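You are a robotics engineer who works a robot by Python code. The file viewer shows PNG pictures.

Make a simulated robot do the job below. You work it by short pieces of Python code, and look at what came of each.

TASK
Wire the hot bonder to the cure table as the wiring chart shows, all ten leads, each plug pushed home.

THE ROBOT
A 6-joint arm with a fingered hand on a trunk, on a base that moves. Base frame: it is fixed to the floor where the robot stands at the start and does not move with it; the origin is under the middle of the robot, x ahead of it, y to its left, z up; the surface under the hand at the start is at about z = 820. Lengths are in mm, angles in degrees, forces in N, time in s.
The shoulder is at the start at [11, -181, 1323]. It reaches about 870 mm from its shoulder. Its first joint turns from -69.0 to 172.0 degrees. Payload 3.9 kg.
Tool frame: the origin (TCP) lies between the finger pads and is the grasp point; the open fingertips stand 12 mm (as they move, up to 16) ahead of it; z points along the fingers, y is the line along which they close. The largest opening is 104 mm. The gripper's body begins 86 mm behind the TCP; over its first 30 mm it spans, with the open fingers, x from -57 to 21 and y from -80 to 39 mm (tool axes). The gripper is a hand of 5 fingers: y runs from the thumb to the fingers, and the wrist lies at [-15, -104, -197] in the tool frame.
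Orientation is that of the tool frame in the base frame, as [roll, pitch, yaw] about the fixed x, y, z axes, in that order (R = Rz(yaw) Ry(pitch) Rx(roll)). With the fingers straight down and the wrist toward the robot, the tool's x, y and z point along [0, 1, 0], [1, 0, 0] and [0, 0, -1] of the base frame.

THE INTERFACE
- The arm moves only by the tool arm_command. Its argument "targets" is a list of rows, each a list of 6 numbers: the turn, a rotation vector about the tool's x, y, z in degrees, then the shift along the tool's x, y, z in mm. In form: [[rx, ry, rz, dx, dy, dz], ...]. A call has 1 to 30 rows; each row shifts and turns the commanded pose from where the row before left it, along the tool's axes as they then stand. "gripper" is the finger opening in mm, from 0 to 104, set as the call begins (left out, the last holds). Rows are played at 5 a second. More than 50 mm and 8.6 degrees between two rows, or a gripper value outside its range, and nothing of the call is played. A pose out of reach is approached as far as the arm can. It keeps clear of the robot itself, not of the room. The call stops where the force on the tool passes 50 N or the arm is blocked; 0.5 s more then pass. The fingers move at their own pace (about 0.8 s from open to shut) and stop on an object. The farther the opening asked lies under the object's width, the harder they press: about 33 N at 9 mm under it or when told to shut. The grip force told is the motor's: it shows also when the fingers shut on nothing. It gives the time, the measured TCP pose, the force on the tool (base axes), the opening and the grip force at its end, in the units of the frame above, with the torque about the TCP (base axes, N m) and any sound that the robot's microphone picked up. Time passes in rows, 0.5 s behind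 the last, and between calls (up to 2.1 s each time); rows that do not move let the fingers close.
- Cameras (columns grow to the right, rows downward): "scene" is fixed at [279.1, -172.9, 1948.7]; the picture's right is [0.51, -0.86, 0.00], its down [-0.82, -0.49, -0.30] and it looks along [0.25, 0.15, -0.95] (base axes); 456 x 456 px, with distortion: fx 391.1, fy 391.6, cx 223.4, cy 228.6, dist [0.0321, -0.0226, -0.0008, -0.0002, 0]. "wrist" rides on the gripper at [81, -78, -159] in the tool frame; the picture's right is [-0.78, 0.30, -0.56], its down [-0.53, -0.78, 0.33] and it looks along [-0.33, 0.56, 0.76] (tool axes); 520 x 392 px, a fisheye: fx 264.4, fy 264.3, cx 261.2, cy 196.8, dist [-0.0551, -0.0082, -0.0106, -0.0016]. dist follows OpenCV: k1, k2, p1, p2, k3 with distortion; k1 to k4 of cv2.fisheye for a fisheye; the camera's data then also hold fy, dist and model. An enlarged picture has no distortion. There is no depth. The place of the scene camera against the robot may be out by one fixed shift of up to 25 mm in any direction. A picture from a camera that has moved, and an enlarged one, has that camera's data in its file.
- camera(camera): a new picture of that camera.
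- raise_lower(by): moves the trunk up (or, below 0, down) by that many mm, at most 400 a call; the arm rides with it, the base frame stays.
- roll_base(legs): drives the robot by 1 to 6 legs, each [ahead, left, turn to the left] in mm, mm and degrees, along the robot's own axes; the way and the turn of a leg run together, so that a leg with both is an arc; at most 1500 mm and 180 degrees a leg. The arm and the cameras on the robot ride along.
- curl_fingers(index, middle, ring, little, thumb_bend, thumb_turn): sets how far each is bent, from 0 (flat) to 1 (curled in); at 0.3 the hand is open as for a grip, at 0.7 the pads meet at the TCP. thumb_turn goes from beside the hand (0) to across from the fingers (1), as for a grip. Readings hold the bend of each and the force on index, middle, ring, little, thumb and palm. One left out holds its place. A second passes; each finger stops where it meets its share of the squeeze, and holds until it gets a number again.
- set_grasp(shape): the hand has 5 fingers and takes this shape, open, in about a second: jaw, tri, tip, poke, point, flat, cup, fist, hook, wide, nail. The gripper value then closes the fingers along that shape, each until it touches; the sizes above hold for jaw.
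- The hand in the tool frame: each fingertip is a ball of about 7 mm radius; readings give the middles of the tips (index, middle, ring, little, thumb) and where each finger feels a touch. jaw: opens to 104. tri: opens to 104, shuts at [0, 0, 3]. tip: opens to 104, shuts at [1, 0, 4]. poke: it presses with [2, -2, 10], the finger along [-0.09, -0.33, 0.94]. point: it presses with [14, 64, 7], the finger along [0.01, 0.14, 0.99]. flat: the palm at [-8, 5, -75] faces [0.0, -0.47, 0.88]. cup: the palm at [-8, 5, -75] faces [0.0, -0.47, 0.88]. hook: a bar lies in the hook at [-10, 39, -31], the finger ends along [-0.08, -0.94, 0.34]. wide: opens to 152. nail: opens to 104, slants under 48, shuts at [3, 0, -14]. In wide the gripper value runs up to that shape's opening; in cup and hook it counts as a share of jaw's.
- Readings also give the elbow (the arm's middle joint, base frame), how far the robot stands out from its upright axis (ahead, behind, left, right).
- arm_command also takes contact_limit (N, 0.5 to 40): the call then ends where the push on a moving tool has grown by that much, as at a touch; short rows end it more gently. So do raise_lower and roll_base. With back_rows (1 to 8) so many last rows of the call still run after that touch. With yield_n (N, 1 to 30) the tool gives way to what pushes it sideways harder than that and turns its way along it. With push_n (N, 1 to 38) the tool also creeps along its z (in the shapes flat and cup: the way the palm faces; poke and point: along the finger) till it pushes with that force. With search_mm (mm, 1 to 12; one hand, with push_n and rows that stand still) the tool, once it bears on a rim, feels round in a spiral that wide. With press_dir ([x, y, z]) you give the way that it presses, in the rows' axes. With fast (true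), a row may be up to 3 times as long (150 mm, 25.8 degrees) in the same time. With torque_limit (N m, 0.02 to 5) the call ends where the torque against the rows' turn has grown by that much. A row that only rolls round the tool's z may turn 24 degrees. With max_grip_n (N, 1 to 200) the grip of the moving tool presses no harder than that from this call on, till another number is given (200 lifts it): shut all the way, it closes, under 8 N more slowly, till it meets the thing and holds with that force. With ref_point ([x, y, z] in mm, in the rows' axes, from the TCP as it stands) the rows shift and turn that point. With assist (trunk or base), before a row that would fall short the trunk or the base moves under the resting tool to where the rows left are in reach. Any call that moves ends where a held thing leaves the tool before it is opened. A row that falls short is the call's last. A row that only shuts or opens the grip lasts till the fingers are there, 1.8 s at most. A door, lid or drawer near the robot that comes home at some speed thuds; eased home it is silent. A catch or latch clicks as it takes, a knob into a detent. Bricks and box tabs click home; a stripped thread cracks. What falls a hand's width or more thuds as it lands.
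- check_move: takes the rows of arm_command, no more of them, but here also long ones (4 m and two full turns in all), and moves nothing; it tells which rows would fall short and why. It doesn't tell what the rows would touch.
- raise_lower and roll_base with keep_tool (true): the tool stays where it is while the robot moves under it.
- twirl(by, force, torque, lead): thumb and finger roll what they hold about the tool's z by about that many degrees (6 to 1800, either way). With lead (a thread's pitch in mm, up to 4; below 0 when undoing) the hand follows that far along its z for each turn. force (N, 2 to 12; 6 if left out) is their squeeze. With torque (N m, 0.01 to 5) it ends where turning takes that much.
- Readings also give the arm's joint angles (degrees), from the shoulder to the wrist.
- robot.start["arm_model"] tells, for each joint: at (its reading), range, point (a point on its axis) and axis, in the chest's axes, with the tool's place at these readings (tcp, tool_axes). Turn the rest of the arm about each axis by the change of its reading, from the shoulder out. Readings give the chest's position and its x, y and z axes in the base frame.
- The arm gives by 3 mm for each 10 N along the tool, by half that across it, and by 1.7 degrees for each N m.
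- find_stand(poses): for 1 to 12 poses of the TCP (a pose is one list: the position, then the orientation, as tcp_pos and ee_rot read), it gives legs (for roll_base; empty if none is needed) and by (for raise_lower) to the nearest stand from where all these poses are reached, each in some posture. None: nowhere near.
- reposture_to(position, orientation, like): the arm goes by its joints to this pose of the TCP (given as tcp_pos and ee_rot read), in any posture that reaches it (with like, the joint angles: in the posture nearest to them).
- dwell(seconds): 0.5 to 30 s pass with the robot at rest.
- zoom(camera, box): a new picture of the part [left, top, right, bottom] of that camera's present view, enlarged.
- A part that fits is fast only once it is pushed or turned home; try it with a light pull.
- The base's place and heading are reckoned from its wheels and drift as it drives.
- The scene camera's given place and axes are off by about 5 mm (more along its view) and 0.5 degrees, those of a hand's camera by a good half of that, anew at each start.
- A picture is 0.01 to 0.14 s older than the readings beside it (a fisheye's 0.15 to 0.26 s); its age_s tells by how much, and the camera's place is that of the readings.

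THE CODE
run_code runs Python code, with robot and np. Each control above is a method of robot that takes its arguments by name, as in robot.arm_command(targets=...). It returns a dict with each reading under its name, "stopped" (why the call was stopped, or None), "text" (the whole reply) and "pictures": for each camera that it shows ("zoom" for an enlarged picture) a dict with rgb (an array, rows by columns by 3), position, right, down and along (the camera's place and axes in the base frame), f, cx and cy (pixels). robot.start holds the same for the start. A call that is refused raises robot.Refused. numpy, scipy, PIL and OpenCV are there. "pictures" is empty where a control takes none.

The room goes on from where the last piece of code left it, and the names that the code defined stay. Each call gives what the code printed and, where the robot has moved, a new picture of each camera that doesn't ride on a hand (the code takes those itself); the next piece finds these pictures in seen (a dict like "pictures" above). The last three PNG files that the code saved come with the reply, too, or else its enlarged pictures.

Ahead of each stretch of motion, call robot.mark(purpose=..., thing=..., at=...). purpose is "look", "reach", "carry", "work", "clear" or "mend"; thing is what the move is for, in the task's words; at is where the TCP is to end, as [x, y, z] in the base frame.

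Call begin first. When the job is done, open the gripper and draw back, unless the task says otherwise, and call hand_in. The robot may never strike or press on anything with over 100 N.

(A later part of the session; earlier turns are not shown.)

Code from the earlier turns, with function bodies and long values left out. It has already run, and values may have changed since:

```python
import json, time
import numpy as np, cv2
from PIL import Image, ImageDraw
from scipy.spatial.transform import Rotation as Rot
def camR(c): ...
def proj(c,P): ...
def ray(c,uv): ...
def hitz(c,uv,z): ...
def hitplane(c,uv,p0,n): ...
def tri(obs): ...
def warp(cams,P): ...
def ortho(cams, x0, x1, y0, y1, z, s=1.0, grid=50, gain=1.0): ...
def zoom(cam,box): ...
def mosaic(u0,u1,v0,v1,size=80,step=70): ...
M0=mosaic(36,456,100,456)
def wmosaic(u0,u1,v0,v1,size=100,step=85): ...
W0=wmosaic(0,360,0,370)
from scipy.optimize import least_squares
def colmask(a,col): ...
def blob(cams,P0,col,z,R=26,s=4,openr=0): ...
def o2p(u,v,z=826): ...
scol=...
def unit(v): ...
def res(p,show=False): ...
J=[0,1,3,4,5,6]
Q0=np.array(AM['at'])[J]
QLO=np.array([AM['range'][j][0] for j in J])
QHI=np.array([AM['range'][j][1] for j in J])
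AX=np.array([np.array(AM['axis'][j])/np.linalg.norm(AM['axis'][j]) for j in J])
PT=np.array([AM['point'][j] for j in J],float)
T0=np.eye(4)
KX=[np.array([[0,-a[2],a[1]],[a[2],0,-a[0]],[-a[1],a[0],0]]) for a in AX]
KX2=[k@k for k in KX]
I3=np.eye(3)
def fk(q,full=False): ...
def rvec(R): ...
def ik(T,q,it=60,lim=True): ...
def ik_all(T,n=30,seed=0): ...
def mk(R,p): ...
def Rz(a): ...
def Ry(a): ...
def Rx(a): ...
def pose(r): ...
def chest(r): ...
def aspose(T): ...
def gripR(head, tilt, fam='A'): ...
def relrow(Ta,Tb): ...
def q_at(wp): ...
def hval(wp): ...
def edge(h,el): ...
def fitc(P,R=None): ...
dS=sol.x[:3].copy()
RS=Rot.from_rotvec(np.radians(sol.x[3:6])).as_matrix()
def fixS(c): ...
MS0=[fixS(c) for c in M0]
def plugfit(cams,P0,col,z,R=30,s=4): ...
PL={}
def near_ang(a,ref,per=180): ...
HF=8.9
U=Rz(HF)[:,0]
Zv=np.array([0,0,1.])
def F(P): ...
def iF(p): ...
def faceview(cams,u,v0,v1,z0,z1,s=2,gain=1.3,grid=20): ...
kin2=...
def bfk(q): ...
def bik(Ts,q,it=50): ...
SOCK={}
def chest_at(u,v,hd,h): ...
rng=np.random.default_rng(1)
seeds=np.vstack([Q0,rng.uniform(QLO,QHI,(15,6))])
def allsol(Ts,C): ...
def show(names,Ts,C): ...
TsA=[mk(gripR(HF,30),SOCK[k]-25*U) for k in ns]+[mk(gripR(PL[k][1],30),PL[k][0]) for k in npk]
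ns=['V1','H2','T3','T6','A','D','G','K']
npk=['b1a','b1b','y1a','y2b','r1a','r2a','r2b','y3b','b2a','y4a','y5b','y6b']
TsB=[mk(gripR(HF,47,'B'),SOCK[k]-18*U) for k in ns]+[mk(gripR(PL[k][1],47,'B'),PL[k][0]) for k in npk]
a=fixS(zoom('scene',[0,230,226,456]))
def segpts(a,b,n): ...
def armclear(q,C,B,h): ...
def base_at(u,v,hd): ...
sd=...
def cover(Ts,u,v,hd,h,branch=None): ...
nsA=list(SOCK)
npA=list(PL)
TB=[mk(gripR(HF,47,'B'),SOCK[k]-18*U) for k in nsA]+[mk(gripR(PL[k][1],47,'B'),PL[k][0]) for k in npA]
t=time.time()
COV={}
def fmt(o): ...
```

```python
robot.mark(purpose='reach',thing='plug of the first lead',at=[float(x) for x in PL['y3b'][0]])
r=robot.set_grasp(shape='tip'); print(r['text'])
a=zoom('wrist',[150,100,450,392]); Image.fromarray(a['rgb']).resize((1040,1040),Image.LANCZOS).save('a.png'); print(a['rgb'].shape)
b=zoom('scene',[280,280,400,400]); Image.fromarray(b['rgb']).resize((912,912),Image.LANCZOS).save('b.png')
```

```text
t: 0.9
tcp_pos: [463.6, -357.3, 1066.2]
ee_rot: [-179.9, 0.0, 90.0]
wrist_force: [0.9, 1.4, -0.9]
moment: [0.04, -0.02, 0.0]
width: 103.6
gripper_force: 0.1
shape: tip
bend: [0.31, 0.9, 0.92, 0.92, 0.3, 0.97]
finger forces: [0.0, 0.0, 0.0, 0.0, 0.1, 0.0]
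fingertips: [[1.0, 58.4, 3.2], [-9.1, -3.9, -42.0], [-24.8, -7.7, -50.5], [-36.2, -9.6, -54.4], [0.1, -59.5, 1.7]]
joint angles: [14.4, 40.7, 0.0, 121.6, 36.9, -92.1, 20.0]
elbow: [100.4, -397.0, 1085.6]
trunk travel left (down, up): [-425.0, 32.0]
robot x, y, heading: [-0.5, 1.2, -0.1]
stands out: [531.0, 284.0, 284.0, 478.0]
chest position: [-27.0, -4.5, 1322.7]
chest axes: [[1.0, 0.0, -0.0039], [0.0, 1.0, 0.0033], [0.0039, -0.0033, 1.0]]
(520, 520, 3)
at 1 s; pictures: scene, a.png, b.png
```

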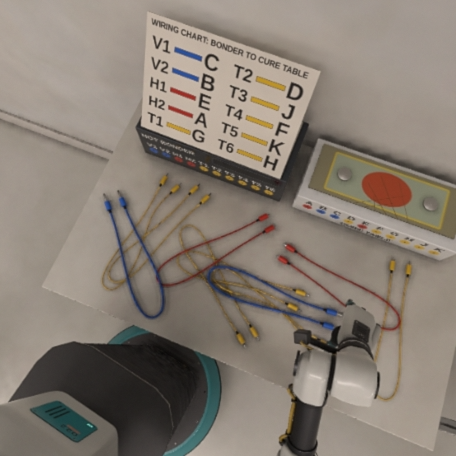

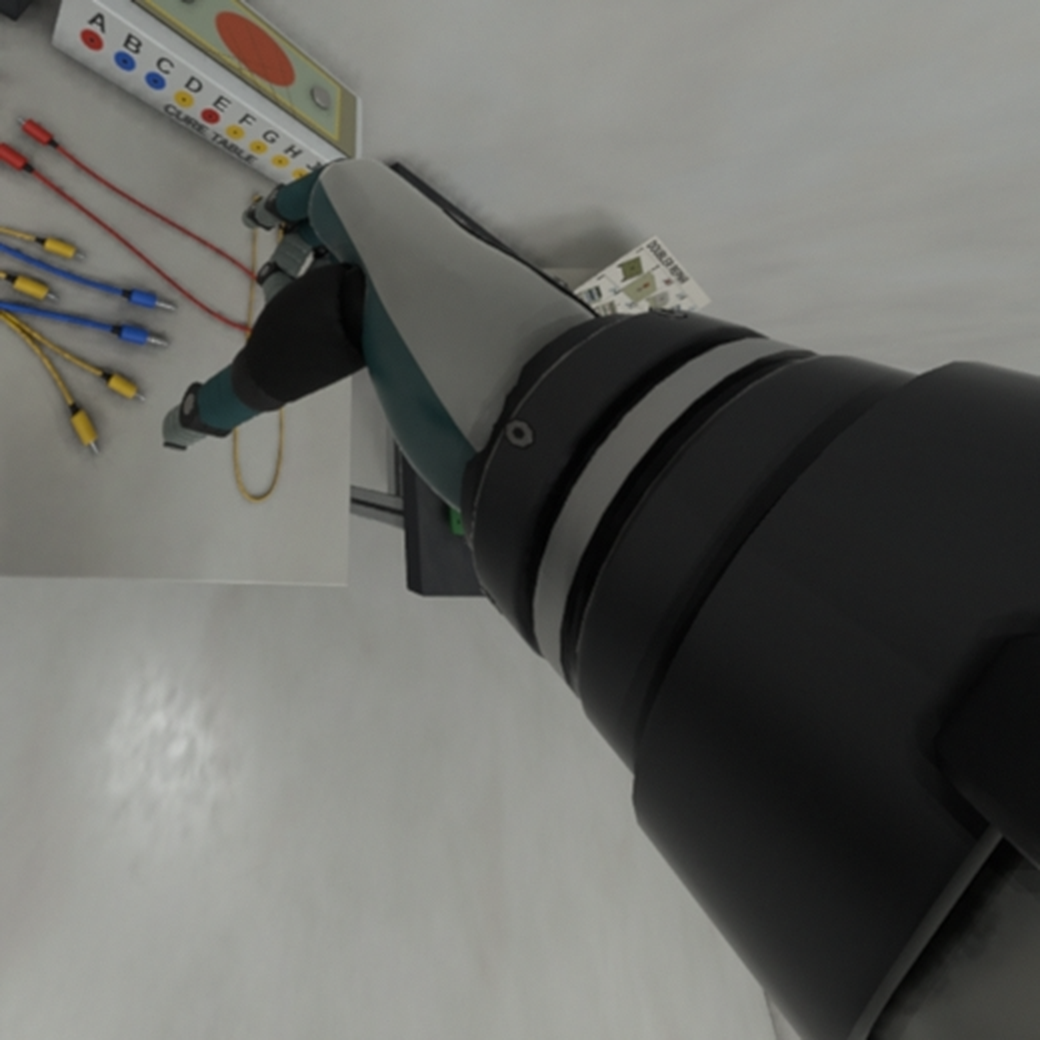

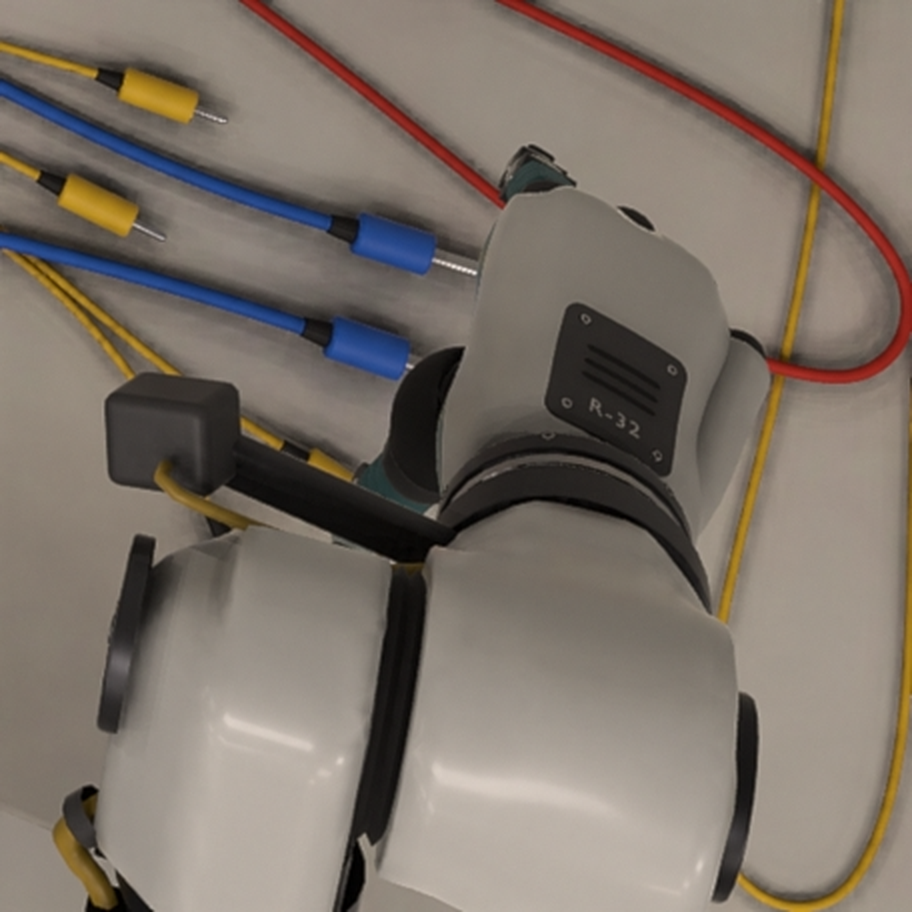

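```python
TILT=47
def margin(q,C,B,h):
    col,tb,bx=armclear(q,C,B,h)
    jm=np.minimum(q-QLO,QHI-q); jm[:,2]=np.minimum(q[:,2]-18,QHI[2]-q[:,2])
    return np.min([jm.min(1),col/2,(tb-15)/2,(bx-5)/2,np.abs(q[:,4])-12],0)
sd0=np.array([[35,10,75,40,-70,-100],[10,10,100,-20,-60,-10],[30,60,70,70,-70,-100],[10,50,70,70,-40,-60],[0,40,90,-40,-60,40],[30,30,50,20,-60,-140]],float)
def best0(Ts,u,v,hd,h):
    C=chest_at(u,v,hd,h); B=base_at(u,v,hd); n=len(Ts); Tc=np.linalg.inv(C)@np.array(Ts)
    q,e,pt=bik(np.repeat(Tc,len(sd0),0),np.tile(sd0,(n,1)),it=30)
    m=margin(q,C,B,h); m[(e>0.5)|(q[:,4]>0)|(q[:,1]>105)]=-50
    m=m.reshape(n,-1); i=m.argmax(1)
    return m.max(1),q.reshape(n,-1,6)[np.arange(n),i]
names=nsA+npA
print(' '*14+' '.join(f'{k:>3}' for k in names))
for h in (0,-40):
  for hd in (20,30,40,50):
    for v in range(-400,101,50):
        m,q=best0(TB,10,v,hd,h)
        print(f'{h:4d}{hd:4d}{v:5d} '+' '.join(f'{int(x):3d}' if x>0 else '  .' for x in m))
```

```text
50   50  19  19  18  14   7   .   .   .   .   .   .   .   .   .   .   .   .   .   .   .  33  26   .   .  14  11   .   .  16  13  12   8   .   .   .   .   4   2   .   .
   0  50  100  19  17  12   6   .   .   .   .   .   .   .   .   .   .   .   .   .   .   .   .  33  33   .   .  13   3   .   .  13  11   9   6   .   .   .   .   8   7   .   .
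 -40  20 -400   .   .   .   .   .   .   .   .   .   6   6   6   9  17  20  20  20  20  20  20   .   .   .   .   .   .   .   8   .   .   .   .  32  32   .   .   .   .   .   .
 -40  20 -350   .   .   .   .   .   .   .   .   7  10   6  11  18  20  20  20  20  20  20  20   .   .   .   .   2   .   .   9   .   .   .   .  32  32   .   .   .   .   .   .
 -40  20 -300   .   .   .   .   .   .   .   7  10   8  12  20  20  20  20  20  20  20  20  20   .   .   .   .   .   .   .   6   .   .   .   .  32  32   .   .   .   .   .   .
 -40  20 -250   .   .   .   .   .   5   8  11   7   5  20  20  20  20  20  20  20  20  20   .   .   .   .   .   .   .   .   4   .   .   .   .  32  23   .   .   .   .   .   .
 -40  20 -200   .   .   .   .   6   8  12   7   6   9  20  20  20  20  20  20  20  20   .   .   .   .   .   .   .   .   .   2   .   .   .   0  25   .   .   .   .   .   .   .
 -40  20 -150   .   .   .   6   9  11   6   6  10  17  20  20  20  20  20  20  14   .   .   .   .   .   8   7   .   .   .   .   .   0   2   .   .   .   .   .   .   .   1   .
 -40  20 -100   .   .   7  10   9   6   6  11  19  19  20  20  20  20  20   .   .   .   .   .   2   .   7   7   .   .   .   .   1   .   .   .   .   .   .   .   .   .   6   7
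 -40  20  -50   .   7  10   8   5   7  12  19  19  19  20  20  20  20   .   .   .   .   .   .   5   0   7   7   .   7   .   .   0   .   .   .   .   .   7   4   .   .   7   7
 -40  20    0   8  11   7   5   8  14  19  19  19  19  20  20  20   .   .   .   .   .   .   .   .   .   8   9  15  23   .   .   .   .   .   .   .   .   7   6   .   .   8   9
 -40  20   50  12   7   6   9  15  19  19  19  19  19  20  20   .   .   .   .   .   .   .   .   .   .   9  12  24  22   .   .   .   .   .   .   .   .   6   6   0   .  11  10
 -40  20  100   6   6  10  17  19  19  19  19  19  19  16   .   .   .   .   .   .   .   .   .   .   .  12   .  20  17   .   .   .   .   .   2   .   .   7   7   7   7   4  13
 -40  30 -400   .   .   .   .   .   .   .   .  12  15   9  15  20  20  20  20  20  20  20  20   .   .   .   .   7   .   4  13   .   .   .   .  20  20   .   .   .   .   .   .
 -40  30 -350   .   .   .   .   .   .   .  12  14   8  17  20  20  20  20  20  20  20  20  20   .   .   .   .   .   .   7  11   .   .   .   .  19  24   .   .   .   .   .   .
 -40  30 -300   .   .   .   .   .   7  13  13   7   7  20  20  20  20  20  20  20  20  20  20   .   .   .   .   .   .   6  10   .   .   .   .  24  27   .   .   .   .   .   .
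 -40  30 -250   .   .   .   .  11  13  11   7   7  13  20  20  20  20  20  20  20  20  20   .   .   .   .   .   .   .   3   9   .   .   .   5  25  20   .   .   .   .   .   .
 -40  30 -200   .   .   .  11  14  10   7   8  14  19  20  20  20  20  20  20  20  20   .   .   .   .   7   7   .   .   .   8   .   .   7   .  19   .   .   .   .   .   .   .
 -40  30 -150   .   .  12  15   9   7   9  16  19  19  20  20  20  20  20  20  20   .   .   .   7   3   7   7   .   .   .   5   6   3   .   .   .   .   .   .   .   .   7   2
 -40  30 -100   .  12  15   8   7  10  17  19  19  19  20  20  20  20  20  20   .   .   .   .   6   4   8   8   9  17   .   .   1   .   .   .   .   .   6   6   .   .   8   2
 -40  30  -50  13  13   8   7  11  19  19  19  19  19  20  20  20  20  15   .   .   .   .   .   .   .  10  11  17  16   .   .   .   .   .   .   .   .   6   6   .   .  11   4
 -40  30    0  12   7   7  12  19  19  19  19  19  19  20  20  20   6   .   .   .   .   .   .   .   .   3   .  16  13   .   .   .   .   .   .   .   .   7   7   .   .   2   9
 -40  30   50   7   8  14  19  19  19  19  19  19  19  20  20   .   .   .   .   .   .   .   .   .   .   .   .  14  11   .   .   .   .   1  12   .   .   8   9   6   2   .   5
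 -40  30  100   9  15  19  19  19  19  19  19  19  19  20   .   .   .   .   .   .   .   .   .   9   .   .   .  12   8   .   .   2   .  18  25   .   .  12  11   6   6   .   .
 -40  40 -400   .   .   .   .   .   .   .  17  18  12  20  20  20  20  18  11   2   .   .   .   .   .   .   .   .   .   8  19   .   .   .   .   3   .   .   .   .   .   .   .
 -40  40 -350   .   .   .   .   .   4  19  16  12  13  20  20  20  17   9   0   .   .   .   .   .   .   .   .   .   .   8  20   .   .   .   .   .   .   .   .   .   .   .   .
 -40  40 -300   .   .   .   .  10  19  15  12  14  19  20  20  15   7   .   0   .   .   .   .   .   .   .   .   .   .   8  20   .   .   .  10   .   .   .   .   .   .   .   .
 -40  40 -250   .   .   .  13  19  14  12  15  19  19  20  14   6   .   2   .   .   .   .   2   .   .   7   7   .   .   8  15   .   .  10   .   .   .   .   .   .   .   .   .
 -40  40 -200   .   .  15  19  13  12  16  19  19  19  13   4   .   2   .   .   .   1   .   .  13   7   7   7   5  10   4  10   4   9   .   .   .   .   3   .   .   .   7   .
 -40  40 -150   .  17  18  13  13  18  19  19  19  19   2   .   .   .   .   .   3   .   .   .  11   9   9   9  13  12   .   3   5   .   .   .   .   .   6   6   .   .   9   .
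 -40  40 -100  18  17  12  13  19  19  19  19  19  16   .   .   .   .   .   7   .   .   .   .   0   .   9   5  12  10   .   .   .   .   .   .   .   .   7   7   .   .  10   .
 -40  40  -50  15  12  14  19  19  19  19  19  15   7   .   .   .   .  11   .   .   .   .   .   .   .   .   .  10   8   .   .   .   .   .   6   .   .   8   8   .   .   .   4
 -40  40    0  12  15  19  19  19  19  19  13   5   .   .   .   .   5   .   .   .   .   .   .   7   .   .   .   8   7   .   .   .   .  12  20   .   .  12  11   .   .   .   .
 -40  40   50  16  19  19  19  19  19  12   3   .   .   .   0   .   .   .   .   .   .   .   .  21   2   .   .   7  11   .   .  12   6  21  18   .   .   .   0   .   0   .   .
 -40  40  100  19  19  19  19  18  10   2   .   .   .   3   .   .   .   .   .   .   .   .   .  33  21   .   .   9   7   .   .  26  20  19  15   .   .   .   .   4   2   .   .
 -40  50 -400   .   .   .   .   .   .  17  19  19  19  20  20  14   5   .   .   .   .   .   .   .   .   .   .   .   .   8  25   .   .   .   .   .   .   .   .   .   .   .   .
 -40  50 -350   .   .   .   .   7  18  19  19  19  19  20  12   2   .   .   .   .   .   .   .   .   .   0   .   .   .   8  22   .   .   .   8   .   2   .   .   .   .   .   .
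 -40  50 -300   .   .   .  11  19  19  19  19  19  19  11   0   .   .   .   .   .   .   .   .   .   .   7   5   5   7   8  15   .   .   8   3   0   .   .   .   .   .   .   .
 -40  50 -250   .   .  13  19  19  19  19  19  19  19   .   .   .   .   .   .   .   .   .   .  11   .   8   8  11  10   6   8   0   8   7   .   .   .   6   .   .   .   8   .
 -40  50 -200   .  15  19  19  19  19  19  19  19  15   .   .   .   .   .   .   .   .   .   .  19  17  10  10  10   9   .   .  13   1   .   .   .   .   7   7   .   .  10   .
 -40  50 -150  17  19  19  19  19  19  19  19  13   4   .   .   .   .   .   .   .   .   .   .   9   2   3   2   9   8   .   .   3   .   2   5   .   .   8   8   .   .   8   .
 -40  50 -100  19  19  19  19  19  19  19  12   2   .   .   .   .   .   .   .   .   .   .   .  10   .   .   .   7   7   .   .   3   .  11  15   .   .  10   9   .   .   .   1
 -40  50  -50  19  19  19  19  19  18  10   .   .   .   .   .   .   .   .   .   .   .   .   .  19   2   .   .   7   9   .   .  11   5  16  14   .   .   6  10   .   .   .   .
 -40  50    0  19  19  19  19  17   8   .   .   .   .   .   .   .   .   .   .   .   .   .   .  32  15   .   .  11   .   .   .  24  15  14  11   .   .   .   .   .   .   .   .
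 -40  50   50  19  19  19  15   6   .   .   .   .   .   .   .   .   .   .   .   .   .   .   .  33  30   .   .   .   .   .   .  23  14  11   8   .   .   .   .   .   .   .   .
 -40  50  100  19  19  14   4   .   .   .   .   .   .   .   .   .   .   .   .   .   .   .   .  33  33   .   .   .   .   .   .  18  11   8   7   .   .   .   .   .   2   .   .
at 1 s; pictures: none, as the robot has not moved
```

```python
print(' '*10+' '.join(f'{k:>3}' for k in names))
for hd in (20,30,40):
    for v in range(-400,101,50):
        m,q=best0(TB,10,v,hd,0)
        print(f'{hd:4d}{v:5d} '+' '.join(f'{int(x):3d}' if x>0 else '  .' for x in m))
```

```text
V1  V2  H1  H2  T1  T2  T3  T4  T5  T6   A   B   C   D   E   F   G   H   J   K b1a b1b b2a b2b r1a r1b r2a r2b y1a y1b y2a y2b y3a y3b y4a y4b y5a y5b y6a y6b
  20 -400   .   .   .   .   .   .   .   .   .   .  10   8  10  16  20  20  20  20  20  20   .   .   .   .   .   .   .   .   .   .   .   .  32  32   .   .   .   .   .   .
  20 -350   .   .   .   .   .   .   .   .   .  11   8  11  17  20  20  20  20  20  20  20   .   .   .   .   .   .   .   .   .   .   .   .  32  32   .   .   .   .   .   .
  20 -300   .   .   .   .   .   .   .   .  12  13  12  19  20  20  20  20  20  20  20   .   .   .   .   .   .   .   .   .   .   .   .   .  32  24   .   .   .   .   .   .
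  20 -250   .   .   .   .   .   .   1  12  12   8  20  20  20  20  20  20  20  20   .   .   .   .   .   .   .   .   .   .   .   .   .   .  25   .   .   .   .   .   .   .
  20 -200   .   .   .   .   .   8  13  10   8  10  20  20  20  20  20  20  18   .   .   .   .   .   .   .   .   .   .   .   .   .   .   .   .   .   .   .   .   .   .   .
  20 -150   .   .   .   .  10  13  10   8  10  17  20  20  20  20  20  11   .   .   .   .   .   .   7   7   .   .   .   .   .   .   .   .   .   .   .   .   .   .   .   .
  20 -100   .   .   .  11  14   9   8  11  18  19  20  20  20  20   .   .   .   .   .   .   .   .   7   7   .   .   .   .   .   0   0   .   .   .   .   .   .   .   6   7
  20  -50   .   .  11  13   8   8  12  19  19  19  20  20  20   .   .   .   .   .   .   .   7   2   7   7   .   4   .   .   5   .   .   .   .   .   7   3   .   .   7   8
  20    0   .  12  12   8   9  14  19  19  19  19  20  20   .   .   .   .   .   .   .   .   0   .   7   8  12  18   .   .   .   .   .   .   .   .   6   6   .   .   8   9
  20   50  13  11   8   9  15  19  19  19  19  19  19   .   .   .   .   .   .   .   .   .   .   .   8   9  16  16   .   .   .   .   .   .   .   .   6   6   .   .   9  10
  20  100  10   8  10  16  19  19  19  19  19  19   .   .   .   .   .   .   .   .   .   .   .   .   9  11  14  12   .   .   .   .   .   1   .   .   6   7   7   3  11  11
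  30 -400   .   .   .   .   .   .   .   .   .  15   9  14  20  20  20  20  20  20  20  20   .   .   .   .   .   .   .   7   .   .   .   .  23  25   .   .   .   .   .   .
  30 -350   .   .   .   .   .   .   .   .  16  11  15  20  20  20  20  20  20  20  20  20   .   .   .   .   1   .   .   8   .   .   .   .  25  30   .   .   .   .   .   .
  30 -300   .   .   .   .   .   .   8  17  10   8  20  20  20  20  20  20  20  20  20  17   .   .   .   .   .   .   .   7   .   .   .   .  30  22   .   .   .   .   .   .
  30 -250   .   .   .   .   .  10  16   9   8  12  20  20  20  20  20  20  20  20  11   .   .   .   .   .   .   .   .   4   .   .   .   .  22   .   .   .   .   .   .   .
  30 -200   .   .   .   .  13  14   8   8  13  19  20  20  20  20  20  20  20   .   .   .   .   .   7   7   .   .   .   0   .   .   .   .   .   .   .   .   .   .   .   .
  30 -150   .   .   .  14  13   8   9  14  19  19  20  20  20  20  20  20   .   .   .   .   .   .   7   7   .   .   .   .   .   0   0   .   .   .   .   .   .   .   7   6
  30 -100   .   .  16  11   8   9  16  19  19  19  20  20  20  20  20   .   .   .   .   .  12   7   8   8   7  13   .   .   5   .   .   .   .   .   6   3   .   .   8   8
  30  -50   6  17  10   8  10  17  19  19  19  19  20  20  20  19   .   .   .   .   .   .   0   .   9  10  16  15   .   .   .   .   .   .   .   .   6   7   .   .   9  10
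  30    0  17   9   8  11  19  19  19  19  19  19  20  20  13   .   .   .   .   .   .   .   .   .  11  12  16  14   .   .   .   .   .   .   .   .   7   7   .   .  12  13
  30   50   9   8  12  19  19  19  19  19  19  19  20   .   .   .   .   .   .   .   .   .   .   .  14   6  13  10   .   .   .   .   .   9   .   .   8   8   9   .   8  15
  30  100   9  14  19  19  19  19  19  19  19  19   .   .   .   .   .   .   .   .   .   .   7   .   9   1   8   3   .   .   1   .  14  18   .   .   9  10  10   9   2  14
  40 -400   .   .   .   .   .   .   .   .  14  14  20  20  20  20  17  13   8   5   9  15   .   .   .   .   7   .   1  16   .   .   .   .   7  15   .   .   .   .   .   .
  40 -350   .   .   .   .   .   .   6  15  13  12  20  20  20  17  12   7   5  10  13  11   .   .   .   .   .   .   3  15   .   .   .   .  14   9   .   .   .   .   .   .
  40 -300   .   .   .   .   .   8  17  13  13  18  20  20  16  11   6   5  11  12  11  15   .   .   .   .   .   .   1  12   .   .   .   .   6   8   .   .   .   .   .   .
  40 -250   .   .   .   .  10  17  12  14  19  19  19  15  10   5   6  13  11  11  13   .   .   .   7   4   .   .   .   9   .   .   .   1   7   .   .   .   .   .   .   .
  40 -200   .   .   .  12  15  12  15  19  19  19  14   9   5   7  14  11  12   7   .   .   .   .   8   8   4   8   .   3   .   .   6   .   2   .   1   .   .   .   8   0
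  40 -150   .   .  14  14  12  16  19  19  19  19   8   5   8  15  11  13   .   .   .   .  17  12   9   9  12  11   .   .   2   .   .   .   .   .   6   3   .   .   9   1
  40 -100   5  15  13  12  17  19  19  19  19  16   5  10  14  10  14   .   .   .   .   .   4   .  11  11  11  10   .   .   .   .   .   .   .   .   7   7   .   .  11   3
  40  -50  16  13  13  18  19  19  19  19  15  10  11  12  11  15   .   .   .   .   .   .   0   .  10   6  10   8   .   .   .   .   .   4   .   .   8   8   .   .   9   8
  40    0  12  13  19  19  19  19  19  14   9   5  12  11  15   .   .   .   .   .   .   .   5   .   1   .   8   7   .   .   .   .   9  18   .   .  10  10   4   .   0  11
  40   50  14  19  19  19  19  18  13   8   5   7  12   9   .   .   .   .   .   .   .   .  18   1   .   .   7   8   .   .   9   4  18  17   .   .  12  13   6   6   .   2
  40  100  19  19  19  19  17  12   7   5   9  14   .   .   .   .   .   .   .   .   .   .  31  17   .   .   3   4   .   .  20  18  15  12   .   .   6   5   9   8   .   .
at 1 s; pictures: none, as the robot has not moved
```

```python
ortho(MS0,380,580,-300,140,826,s=3.4,gain=1.35,grid=0).save('a.png')
ortho(MS0,240,520,10,300,826,s=3.4,gain=1.35,grid=0).save('b.png')
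```

```text
at 1 s; pictures: a.png, b.png
```

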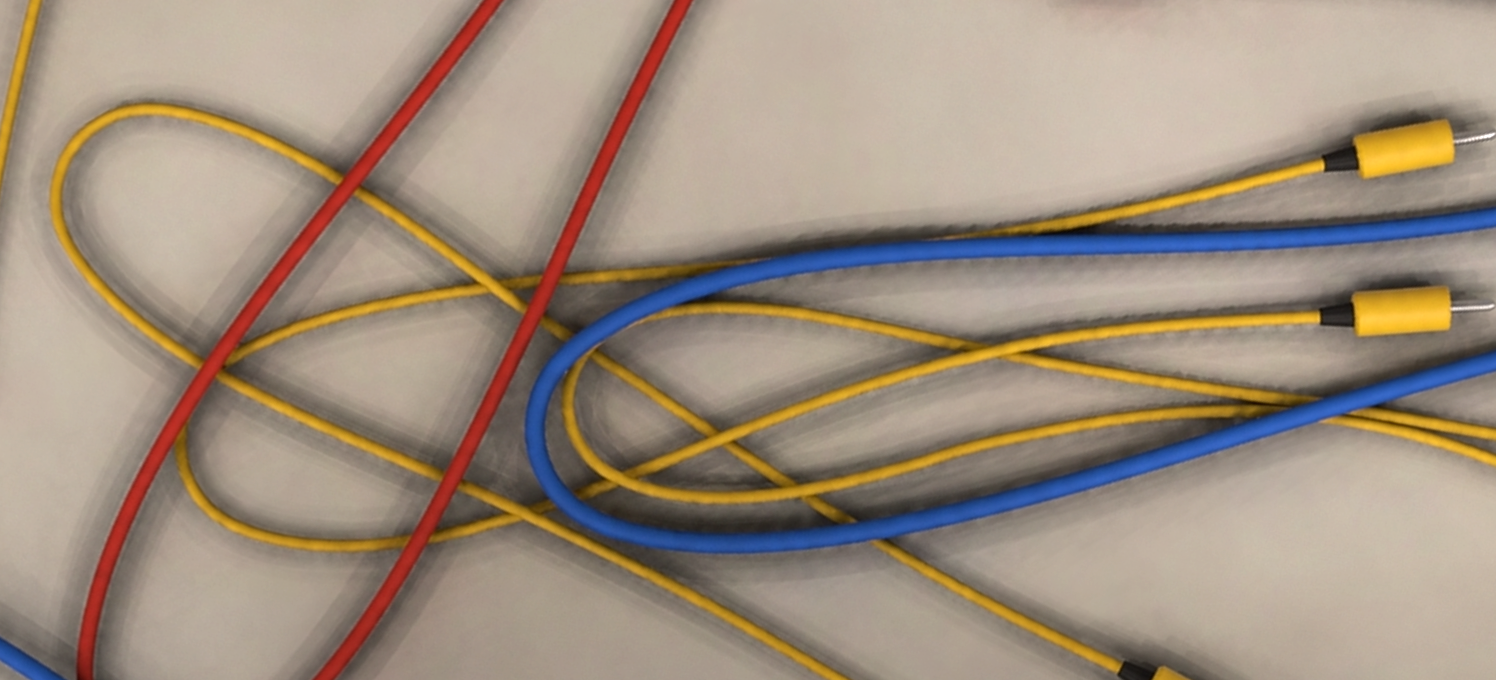

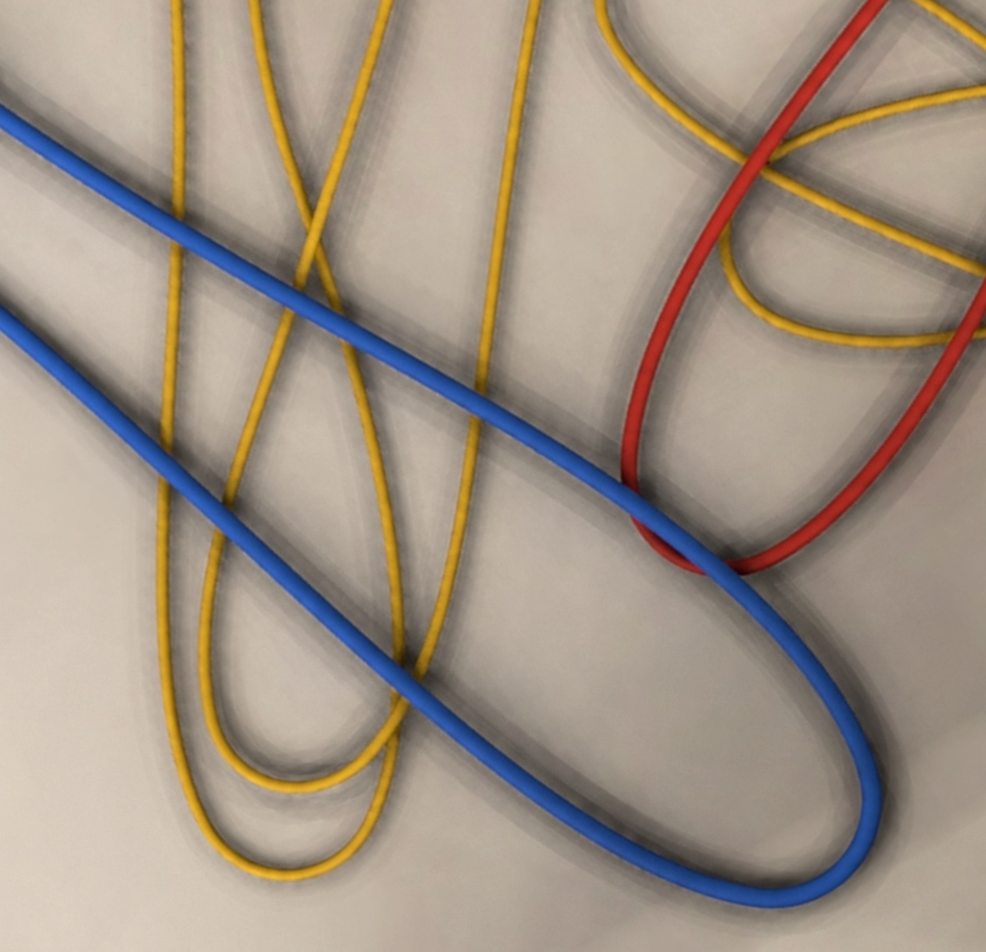

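```python
def detail(T,u,v,hd,h=0):
    m,q=best0([T],u,v,hd,h); col,tb,bx=armclear(q,chest_at(u,v,hd,h),base_at(u,v,hd),h)
    return f'm {m[0]:.0f} q {q[0].round().astype(int).tolist()} col {col[0]:.0f} tb {tb[0]:.0f} bx {bx[0]:.0f}'
for st in [(10,-400,35),(10,-400,40),(10,-450,45),(10,-400,50),(15,-450,55)]:
    print(st)
    for k in ('r2a','r2b','y3a','y3b'): print('  ',k,detail(mk(gripR(PL[k][1],47,'B'),PL[k][0]),*st))
    for k in ('A','E','K'): print('  ',k,detail(mk(gripR(HF,47,'B'),SOCK[k]-18*U),*st))
for k in PL: print(k,F(PL[k][0]),round(PL[k][1]-HF,1))
```

```text
(10, -400, 35)
   r2a m -50 q [53, 18, 15, 65, -93, -172] col 133 tb 88 bx 33
   r2b m 12 q [33, 18, 51, 71, -96, -160] col 83 tb 82 bx 55
   y3a m 15 q [-11, 52, 81, 103, -27, -119] col 157 tb 80 bx 88
   y3b m 19 q [-12, 57, 73, 120, -31, -134] col 167 tb 80 bx 82
   A m 14 q [23, 10, 72, 27, -40, -82] col 29 tb 118 bx 46
   E m 21 q [6, 33, 84, 53, -37, -85] col 103 tb 118 bx 46
   K m 20 q [-8, 61, 68, 121, -32, -130] col 177 tb 118 bx 46
(10, -400, 40)
   r2a m 1 q [44, 23, 28, 72, -94, -171] col 122 tb 82 bx 21
   r2b m 16 q [27, 24, 59, 78, -94, -156] col 88 tb 82 bx 55
   y3a m 8 q [-21, 61, 81, 127, -20, -133] col 177 tb 80 bx 88
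   y3b m 15 q [-22, 64, 71, 146, -27, -150] col 184 tb 80 bx 82
   A m 21 q [18, 15, 77, 27, -39, -76] col 46 tb 118 bx 46
   E m 18 q [-2, 40, 87, 53, -30, -76] col 126 tb 118 bx 46
   K m 15 q [-20, 69, 65, 149, -29, -146] col 194 tb 118 bx 46
(10, -450, 45)
   r2a m 6 q [41, 24, 33, 75, -91, -166] col 117 tb 82 bx 21
   r2b m 19 q [26, 24, 59, 79, -90, -153] col 89 tb 82 bx 55
   y3a m -3 q [-27, 63, 88, 123, -9, -124] col 182 tb 80 bx 88
   y3b m 2 q [-29, 67, 75, 162, -19, -159] col 192 tb 80 bx 82
   A m 21 q [19, 15, 74, 21, -37, -69] col 46 tb 118 bx 46
   E m 16 q [-4, 39, 88, 43, -28, -65] col 122 tb 118 bx 46
   K m -50 q [-30, 59, 65, -8, 24, 6] col 176 tb 71 bx 46
(10, -400, 50)
   r2a m 8 q [24, 36, 52, 90, -90, -160] col 125 tb 82 bx 21
   r2b m 20 q [13, 37, 69, 93, -85, -152] col 120 tb 82 bx 55
   y3a m -50 q [-43, 59, 78, 24, 20, -26] col 180 tb 51 bx 88
   y3b m -50 q [-45, 59, 70, 19, 29, -20] col 181 tb 47 bx 82
   A m 21 q [6, 28, 84, 26, -33, -58] col 85 tb 116 bx 46
   E m -2 q [-23, 53, 89, 38, -10, -43] col 161 tb 103 bx 46
   K m -50 q [-51, 68, 68, 37, 31, -23] col 201 tb 87 bx 46
(15, -450, 55)
   r2a m 8 q [21, 37, 56, 92, -85, -156] col 127 tb 82 bx 21
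   r2b m 23 q [11, 37, 71, 94, -80, -149] col 121 tb 82 bx 55
   y3a m 13 q [-48, 73, 72, -142, -25, 159] col 208 tb 80 bx 88
   y3b m 10 q [-52, 74, 66, -143, -32, 162] col 209 tb 80 bx 82
   A m 21 q [6, 27, 82, 18, -33, -50] col 82 tb 109 bx 46
   E m -3 q [-25, 52, 88, 12, -9, -16] col 158 tb 82 bx 46
   K m 3 q [-63, 83, 60, -127, -39, 164] col 223 tb 118 bx 46
b1a [548.3 243.2 831.3] 46.3
b1b [521.1 279.2 831.3] 44.7
b2a [ 466.6 -450.5  831.3] -85.1
b2b [ 427.  -452.6  831.3] -86.7
r1a [ 660.8 -175.5  831.3] -38.9
r1b [ 633.1 -205.2  831.3] -38.8
r2a [ 599.5 -283.   831.3] 77.9
r2b [ 558.4 -274.3  831.3] 78.0
y1a [661.9 156.4 830. ] -4.7
y1b [648.  111.1 830. ] -21.4
y2a [667.7  56.  830. ] -20.2
y2b [651.3  12.1 830. ] -22.1
y3a [ 661.  -575.8  830. ] 5.9
y3b [ 666.8 -622.3  830. ] 5.6
y4a [ 486.9 -352.2  830. ] -88.1
y4b [ 439.9 -344.1  830. ] -94.9
y5a [ 335.  -265.5  830. ] -127.1
y5b [ 304.3 -237.5  830. ] -127.3
y6a [ 377.2 -457.8  830. ] -103.4
y6b [ 335.9 -434.6  830. ] -131.7
at 1 s; pictures: none, as the robot has not moved
```

```python
vis=r'''
def T6(p): return mk(Rot.from_rotvec(np.radians(p[3:6])).as_matrix(),p[:3])
def camT(c): return mk(camR(c).T,np.asarray(c['position'],float))
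def withT(c,T):
    c=dict(c); c['position']=T[:3,3].copy(); c['right'],c['down'],c['along']=T[:3,0].copy(),T[:3,1].copy(),T[:3,2].copy(); return c
BN='V1 V2 H1 H2 T1 T2 T3 T4 T5 T6'.split(); CN=list('ABCDEFGHJK')
def sockets(g):
    # g: bonder u,v,z,yaw ; cure u,v,z,yaw ; pitch   (middle of each row, in the table frame)
    S={}
    for N,o in ((BN,0),(CN,4)):
        vv=Rz(g[o+3])[:,1]
        for i,k in enumerate(N): S[k]=iF(g[o:o+3]+vv*g[8]*(4.5-i))
    return S
def Dmat(d,c):   # drift, about the base's place c
    return mk(I3,c)@T6(d)@mk(I3,-np.asarray(c))
def fixW(c,stand=None):
    return withT(c,CAL['D'][CAL['cur'] if stand is None else stand]@camT(c)@T6(CAL['X']))
def fixS(c): return withT(c,camT(c)@T6(CAL['S']))
def facepatch(cams,k,R=20,s=5,off=(0,0)):
    hd=HF+CAL['g'][3 if k in BN else 7]; vv=Rz(hd)[:,1]
    n=int(2*R*s); t=(np.arange(n)-(n-1)/2)/s
    P=SOCK[k]+vv*off[0]+Zv*off[1]-t[None,:,None]*vv-t[:,None,None]*Zv
    return warp(cams,P),P,t,vv
RDISK=13.6
def finddisk(cams,k,R=26,s=5,dbg=False):
    a,P,t,vv=facepatch(cams,k,R,s); af=cv2.GaussianBlur(a.astype(np.float32),(0,0),1.0)
    m=colmask(a,scol[k])
    if m.sum()<100*s*s: return None
    # rough middle: ring of colour inside, none just outside
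    yy,xx=np.mgrid[-17*s:17*s+1,-17*s:17*s+1]/s; rr=np.hypot(xx,yy)
    ker=((rr>RDISK-3.5)&(rr<RDISK-0.3)).astype(np.float32)-((rr>RDISK+0.3)&(rr<RDISK+3)).astype(np.float32)
    sc=cv2.filter2D(m.astype(np.float32),-1,ker,borderType=cv2.BORDER_CONSTANT)
    iy,ix=np.unravel_index(sc.argmax(),sc.shape); c=np.array([t[ix],t[iy]])
    th=np.radians(np.arange(0,360,4)); e=np.stack([np.cos(th),np.sin(th)],1)
    for it in range(2):
        rs=np.arange(RDISK-3,RDISK+3.01,0.1); Q=c+e[:,None]*rs[None,:,None]; px=((Q-t[0])*s).astype(np.float32)
        pr=cv2.remap(af,px[...,0],px[...,1],cv2.INTER_LINEAR)
        cin=pr[:,:8].mean(1); cout=pr[:,-8:].mean(1); dd=cin-cout
        okc=colmask(np.clip(cin,0,255).astype(np.uint8)[None],scol[k])[0]
        sat=(cout.max(1)-cout.min(1))
        bg=np.median(cout[okc],0) if okc.any() else cout[0]
        ok=okc&(sat<28)&(np.linalg.norm(dd,axis=1)>25)&(np.linalg.norm(cout-bg,axis=1)<35)&(cout.sum(1)>8)
        w=np.clip(np.einsum('nrc,nc->nr',pr-cout[:,None],dd)/(np.sum(dd*dd,1)[:,None]+1e-6),0,1)
        re=rs[0]-0.05+w.sum(1)*0.1
        pts=(c+e*re[:,None])[ok]
        if len(pts)<30: return None
        f=least_squares(lambda p:np.r_[np.linalg.norm(pts-p[:2],axis=1)-p[2],(p[2]-RDISK)*1.0],[c[0],c[1],RDISK],loss='cauchy',f_scale=0.25)
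        c=f.x[:2]; inl=np.abs(f.fun[:-1])<0.45
    if inl.sum()<32: return None
    Pw=SOCK[k]-c[0]*vv-c[1]*Zv
    return dict(P=Pw,off=(-c[0],-c[1]),r=f.x[2],n=int(inl.sum()),rms=float(np.sqrt(np.mean(f.fun[:-1][inl]**2))))
def addview(raw,kind,keys=None,stand=None,quiet=False,R=26):
    stand=CAL['cur'] if stand is None else stand
    cams=[fixS(c) if kind=='S' else fixW(c,stand) for c in raw]; Tc=camT(cams[0]); ob={}
    for k in keys or SOCK:
        d=finddisk(cams,k,R=R)
        if d is None: continue
        q=Tc[:3,:3].T@(d['P']-Tc[:3,3]); ob[k]=(q/np.linalg.norm(q),np.linalg.norm(q),d['n'])
        if not quiet: print(f"{k}:({d['off'][0]:.1f},{d['off'][1]:.1f}) r{d['r']:.1f} n{d['n']}",end='; ')
    if not quiet: print()
    v=dict(kind=kind,T=camT(raw[0]),ob=ob,stand=stand); VIEWS.append(v); return v
'''
open('vis.py','w').write(vis); exec(vis)
Tn=camT(M0[0]); Tf=mk(RS@Tn[:3,:3],Tn[:3,3]+dS); E_=np.linalg.inv(Tn)@Tf
CAL=dict(X=np.zeros(6),S=np.r_[E_[:3,3],np.degrees(Rot.from_matrix(E_[:3,:3]).as_rotvec())],g=np.array([727.2,213.3-189,868.5,0,727.2,-285.8-189,868,0,42.]),D={0:np.eye(4)},d={0:np.zeros(6)},c={0:np.zeros(3)},cur=0)
SOCK=sockets(CAL['g']); VIEWS=[]
addview(M0,'S'); addview(W0,'W');
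```

```text
V1:(-0.3,1.4) r13.6 n90; V2:(-0.1,1.3) r13.6 n90; H1:(-0.0,1.2) r13.6 n90; H2:(0.1,1.0) r13.6 n90; T1:(0.2,0.9) r13.7 n90; T2:(0.3,0.8) r13.7 n90; T3:(0.4,0.7) r13.6 n90; T4:(0.5,0.5) r13.7 n90; T5:(0.6,0.4) r13.6 n90; T6:(0.7,0.2) r13.6 n90; A:(0.0,0.1) r13.4 n90; B:(0.1,0.0) r13.4 n90; C:(0.2,-0.1) r13.4 n90; D:(0.2,-0.2) r13.4 n90; E:(0.3,-0.4) r13.4 n90; F:(0.3,-0.5) r13.4 n90; G:(0.4,-0.6) r13.4 n90; H:(0.5,-0.8) r13.4 n90; J:(0.5,-0.9) r13.4 n90; K:(0.5,-1.1) r13.4 n90; 
V2:(-0.0,1.1) r13.7 n47; H1:(-0.1,0.8) r13.6 n90; H2:(0.1,0.7) r13.6 n90; T1:(0.1,0.6) r13.7 n90; T2:(0.3,0.4) r13.7 n90; T3:(0.4,0.3) r13.7 n90; T4:(0.5,0.2) r13.7 n90; T5:(0.6,0.1) r13.7 n90; T6:(0.7,-0.1) r13.8 n90; A:(0.0,-0.2) r13.4 n90; B:(0.1,-0.3) r13.4 n90; C:(0.2,-0.4) r13.4 n90; D:(0.2,-0.6) r13.4 n90; E:(0.2,-0.7) r13.5 n90; F:(0.3,-0.8) r13.4 n90; G:(0.4,-0.9) r13.4 n90; H:(0.5,-1.1) r13.4 n90; J:(0.5,-1.2) r13.5 n35;
at 1 s; pictures: none, as the robot has not moved
```

```python
ba=r'''
PTOBS=[]   # (name, view index, unit ray in camera axes) for things that lie still; PTS[name]=(xy, radius over the table)
PTS={}
def bundle(show=True):
    st=sorted(CAL['D']); sti={s:i for i,s in enumerate(st[1:])}; wv=[i for i,v in enumerate(VIEWS) if v['kind']=='W']; wi={j:i for i,j in enumerate(wv)}
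    pn=list(PTS); pi={k:i for i,k in enumerate(pn)}
    o1=22; o2=o1+6*len(sti); o3=o2+6*len(wv)
    x0=np.r_[CAL['X'],CAL['S'],CAL['g'],CAL.get('zt',823.),np.concatenate([CAL['d'][s] for s in st])[6:],np.concatenate([VIEWS[j].get('e',np.zeros(6)) for j in wv]),np.concatenate([PTS[k][0] for k in pn]+[np.zeros(0)])]
    def f(x):
        X=T6(x[:6]); S=T6(x[6:12]); g=x[12:21]; SK=sockets(g); r=[]
        D={0:np.eye(4)}
        for s_,i in sti.items():
            d=x[o1+6*i:o1+6*i+6]; D[s_]=Dmat(d,CAL['c'][s_]); r.append(d/[40,40,0.3,0.03,0.03,4])
        TT=[]
        for j,v in enumerate(VIEWS):
            if v['kind']=='S': T=v['T']@S
            else:
                e=x[o2+6*wi[j]:o2+6*wi[j]+6]; T=D[v['stand']]@v['T']@T6(e)@X; r.append(e/[0.5,0.5,0.5,0.08,0.08,0.08])
            TT.append(T)
            if v['ob']:
                P=np.array([SK[k] for k in v['ob']]); u=np.array([o[0] for o in v['ob'].values()]); n=np.array([o[2] for o in v['ob'].values()])
                q=(P-T[:3,3])@T[:3,:3]; r.append((np.cross(u,q)/(0.12*(90/n[:,None])**2)).ravel())
        for k,j,u in PTOBS:
            P=np.r_[x[o3+2*pi[k]:o3+2*pi[k]+2],x[21]+PTS[k][1]]; T=TT[j]; r.append(np.cross(u,(P-T[:3,3])@T[:3,:3])/0.4)
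        r+=[x[:6]/[3,3,3,.35,.35,.35],x[6:12]/[15,15,15,.5,.5,.5],[(g[2]-g[6])/1.0,(x[21]-822)/6]]
        return np.concatenate(r)
    s_=least_squares(f,x0,loss='soft_l1',f_scale=2.0,max_nfev=25,x_scale='jac'); x=s_.x
    CAL.update(X=x[:6].copy(),S=x[6:12].copy(),g=x[12:21].copy(),zt=x[21])
    for k,i in sti.items(): CAL['d'][k]=x[o1+6*i:o1+6*i+6].copy(); CAL['D'][k]=Dmat(CAL['d'][k],CAL['c'][k])
    for j,i in wi.items(): VIEWS[j]['e']=x[o2+6*i:o2+6*i+6].copy()
    for k,i in pi.items(): PTS[k]=(x[o3+2*i:o3+2*i+2].copy(),PTS[k][1])
    SOCK.update(sockets(CAL['g']))
    if show:
        sdv=np.sqrt(np.diag(np.linalg.pinv(s_.jac.T@s_.jac))); R2=lambda a:np.round(a,2).tolist()
        print('X',R2(x[:6]),'+-',R2(sdv[:6])); print('S',R2(x[6:12])); print('g',R2(x[12:21]),'zt',round(x[21],2),'+-',round(sdv[21],2),'rms',round(float(np.sqrt(np.mean(s_.fun**2))),2))
        print('drift',R2(CAL['d'][CAL['cur']]),'last view',R2(VIEWS[wv[-1]]['e']))
'''
open('ba.py','w').write(ba); exec(ba)
def addpt(name,vi,cams,P,rad):
    Tc=camT(cams[0]); q=Tc[:3,:3].T@(P-Tc[:3,3]); PTOBS.append((name,vi,q/np.linalg.norm(q)))
    if name not in PTS: PTS[name]=(P[:2].copy(),rad)
RAD=dict(y=6.6,r=8.2,b=7.6)
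MS0=[fixS(c) for c in M0]; WW0=[fixW(c) for c in W0]
for k in ['b2a','b2b','r1a','r1b','r2a','r2b','y2a','y2b','y4a','y4b','y5a','y5b']:
    z=823+RAD[k[0]]
    for vi,cams in ((0,MS0),(1,WW0)):
        c=plugfit(cams,PL[k][0],k[0],z)[0]; addpt(k,vi,cams,np.r_[c,z],RAD[k[0]])
t=time.time(); bundle(); print(time.time()-t)
mot=r'''
from scipy.spatial.transform import Slerp
from scipy.interpolate import CubicSpline, PchipInterpolator
ST={}
def upd(r,show=True):
    if 'tcp_pos' in r: ST['r']=r
    if show:
        T=now(); print(f"t={r.get('t')} stop={r.get('stopped')} tcpF={np.round(F(T[:3,3]),1).tolist()} f={np.round(F(r['wrist_force']),1).tolist()} w={r['width']} gf={r['gripper_force']} ff={r['finger forces']} q={np.round(qnow()).astype(int).tolist()}",[ (k,r[k]) for k in r if k not in KNOWN])
    return r
KNOWN={'stopped','text','t','tcp_pos','ee_rot','wrist_force','moment','width','gripper_force','shape','bend','finger forces','fingertips','joint angles','elbow','trunk travel left (down, up)','robot x, y, heading','stands out','chest position','chest axes','pictures','arm_model'}
def Dc(): return CAL['D'][CAL['cur']]
def now(): return Dc()@pose(ST['r'])
def qnow(): return np.array(ST['r']['joint angles'])[J]
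def baseT():
    x,y,h=ST['r']['robot x, y, heading']; return Dc()@mk(Rz(h),[x,y,0])
def standnow():
    B=baseT(); return np.r_[F(B[:3,3])[:2],np.degrees(np.arctan2(B[1,0],B[0,0]))-HF]
def gpar(T):
    # heading, tilt, roll of a tool pose in the mirrored grip
    M=T[:3,:3]@np.array([[-1,0,0],[0,1,0],[0,0,-1.]]); h,ro,ti=Rot.from_matrix(M).as_euler('ZXY',degrees=True); return np.array([h,-ti,ro])
def gR(h,ti,ro=0): return Rz(h)@Rx(ro)@Ry(-ti)@np.array([[-1,0,0],[0,1,0],[0,0,-1.]])
def G(p,h,ti=None,ro=0): return mk(gR(h,TILT if ti is None else ti,ro),p)
def dense(Ts,blend=45,h0=None):
    # polyline through the poses (position and grip angles), corners rounded
    X=[np.r_[T[:3,3],gpar(T)] for T in Ts]
    for i in range(1,len(X)):
        for j in (3,): X[i][j]=near_ang(X[i][j],X[i-1][j],360) if h0 is None else near_ang(X[i][j],h0,360)
    if h0 is not None: X[0][3]=near_ang(X[0][3],h0,360)
    X=np.array(X); Wt=np.array([1,1,1,5,5,5.]); out=[X[0]]
    for i in range(1,len(X)):
        if i<len(X)-1:
            la=np.linalg.norm((X[i]-X[i-1])*Wt); lb=np.linalg.norm((X[i+1]-X[i])*Wt); b=min(blend,la*0.5,lb*0.5)
            A=X[i]+(X[i-1]-X[i])*b/la; B=X[i]+(X[i+1]-X[i])*b/lb
            out+=[(1-t)**2*A+2*t*(1-t)*X[i]+t*t*B for t in np.linspace(0,1,12)]
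        else: out.append(X[i])
    return np.array(out)
def sample(X,vmax=40,wmax=7.5,acc=12,vend=None):
    d=np.diff(X,axis=0); L=np.maximum(np.linalg.norm(d[:,:3],axis=1),np.linalg.norm(d[:,3:],axis=1)*vmax/wmax)+1e-9; s=np.r_[0,np.cumsum(L)]; tot=s[-1]
    n=1
    while True:
        w=np.minimum(np.minimum(acc*(np.arange(n)+1),acc*(n-np.arange(n))*0.75),vmax)
        if w.sum()>=tot: break
        n+=1
    ss=np.cumsum(w)/w.sum()*tot
    Y=np.stack([np.interp(ss,s,X[:,j]) for j in range(6)],1)
    return [mk(gR(*y[3:]),y[:3]) for y in Y]
def simulate(Ps,q=None,C=None,B=None,quiet=False):
    r=ST['r']; C=Dc()@chest(r) if C is None else C; B=baseT() if B is None else B; q=qnow() if q is None else q; Q=[q]; E=[]
    for T in Ps:
        q,e=ik(np.linalg.inv(C)@T,q); Q.append(q); E.append(e)
    Q=np.array(Q); col,tb,bx=armclear(Q,C,B,C[2,3]-1323); jm=np.minimum(Q-QLO,QHI-Q).min(0)
    info=dict(err=max(E),dq=np.abs(np.diff(Q,axis=0)).max(),col=col.min(),tb=tb.min(),bx=bx.min(),jm=jm,q5=np.abs(Q[:,4]).min(),q=q,Q=Q)
    if not quiet: print(f"sim n={len(Ps)} err {info['err']:.1f} dq {info['dq']:.0f} col {info['col']:.0f} tb {info['tb']:.0f} bx {info['bx']:.0f} |q5| {info['q5']:.0f} jm {jm.round().astype(int).tolist()} end {q.round().astype(int).tolist()}")
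    return info
def torows(Ps,T=None):
    T=now() if T is None else T; rows=[]
    for P in Ps: rows.append(relrow(T,P)); T=P
    return rows
def plan(Ts,blend=45,h0=None,**kw):
    Ps=sample(dense([now()]+list(Ts),blend,h0),**kw); info=simulate(Ps); return Ps,info
def run(Ps,check=True,show=True,**kw):
    rows=torows(Ps)
    if check:
        for i in range(0,len(rows),30):
            pre=rows[:30] if i==0 else None
            if pre:
                tx=robot.check_move(targets=pre)['text']
                if 'every row' not in tx: print(tx); raise RuntimeError('not in reach')
    for i in range(0,len(rows),30):
        r=robot.arm_command(targets=rows[i:i+30],**kw); upd(r,show)
        if r['stopped']: print(r['text'][:600]); break
    return r
def go(Ts,blend=45,h0=None,vmax=40,wmax=7.5,acc=12,force=False,**kw):
    Ps,info=plan(Ts,blend,h0,vmax=vmax,wmax=wmax,acc=acc)
    if not force and (info['err']>1 or info['tb']<10 or info['bx']<5 or info['dq']>30): raise RuntimeError('path not good')
    return run(Ps,**kw)
def mark(purpose,thing,P): robot.mark(purpose=purpose,thing=thing,at=[float(x) for x in (np.linalg.inv(Dc())@np.r_[P,1])[:3]])
def leg_to(u,v,hd,frm=None):
    s0=standnow() if frm is None else np.array(frm,float); th=np.radians(hd-s0[2]); d=(Rz(-s0[2])@np.array([u-s0[0],v-s0[1],0]))[:2]
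    if abs(th)>1e-6: d=np.linalg.solve(np.array([[np.sin(th),-(1-np.cos(th))],[1-np.cos(th),np.sin(th)]])/th,d)
    return [float(d[0]),float(d[1]),float(np.degrees(th))]
def legpath(leg,frm=None,n=20):
    s=standnow() if frm is None else np.array(frm,float); out=[s.copy()]
    for i in range(n):
        s=s+np.r_[(Rz(s[2]+leg[2]/n/2)@np.array([leg[0],leg[1],0]))[:2],leg[2]]/n; out.append(s)
    return np.array(out)
def roll(legs,**kw):
    r=robot.roll_base(legs=legs,**kw); old=CAL['cur']; n=max(CAL['D'])+1
    x,y,h=r['robot x, y, heading']; c=np.array([x,y,0.]); Dd=mk(I3,-c)@CAL['D'][old]@mk(I3,c)
    CAL['c'][n]=c; CAL['d'][n]=np.r_[Dd[:2,3],0,0,0,np.degrees(np.arctan2(Dd[1,0],Dd[0,0]))]; CAL['D'][n]=Dmat(CAL['d'][n],c); CAL['cur']=n
    upd(r); print('stand',standnow()); return r
'''
open('mot.py','w').write(mot); exec(mot)
upd(r); print(standnow(), gpar(now()))
lg=leg_to(10,-410,42); print(lg); print(legpath(lg)[::4])
```

```text
X [-0.06, 0.78, 0.63, 0.09, 0.13, -0.09] +- [2.89, 2.98, 2.84, 0.23, 0.15, 0.24]
S [-9.23, -15.42, -0.13, -0.19, 0.34, 0.01]
g [725.12, 21.93, 869.6, 0.05, 725.6, -474.68, 869.26, 0.05, 41.71] zt 824.44 +- 5.15 rms 0.21
drift [0.0, 0.0, 0.0, 0.0, 0.0, 0.0] last view [-0.0, 0.02, 0.02, 0.0, 0.01, -0.0]
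2.1276156902313232
t=0.9 stop=None tcpF=[402.7, -424.7, 1066.2] f=[1.1, 1.2, -0.9] w=103.6 gf=0.1 ff=[0.0, 0.0, 0.0, 0.0, 0.1, 0.0] q=[14, 41, 122, 37, -92, 20] []
[-0.3  1.3 -9. ] [-90.   -0.   -0.1]
[-110.53423575855301, -410.6787750151028, 51.0]
[[  -0.3    1.3   -9. ]
 [ -27.9  -79.1    1.2]
 [ -40.9 -163.    11.4]
 [ -38.7 -248.    21.6]
 [ -21.6 -331.2   31.8]
 [  10.  -410.    42. ]]
at 1 s; pictures: none, as the robot has not moved
```

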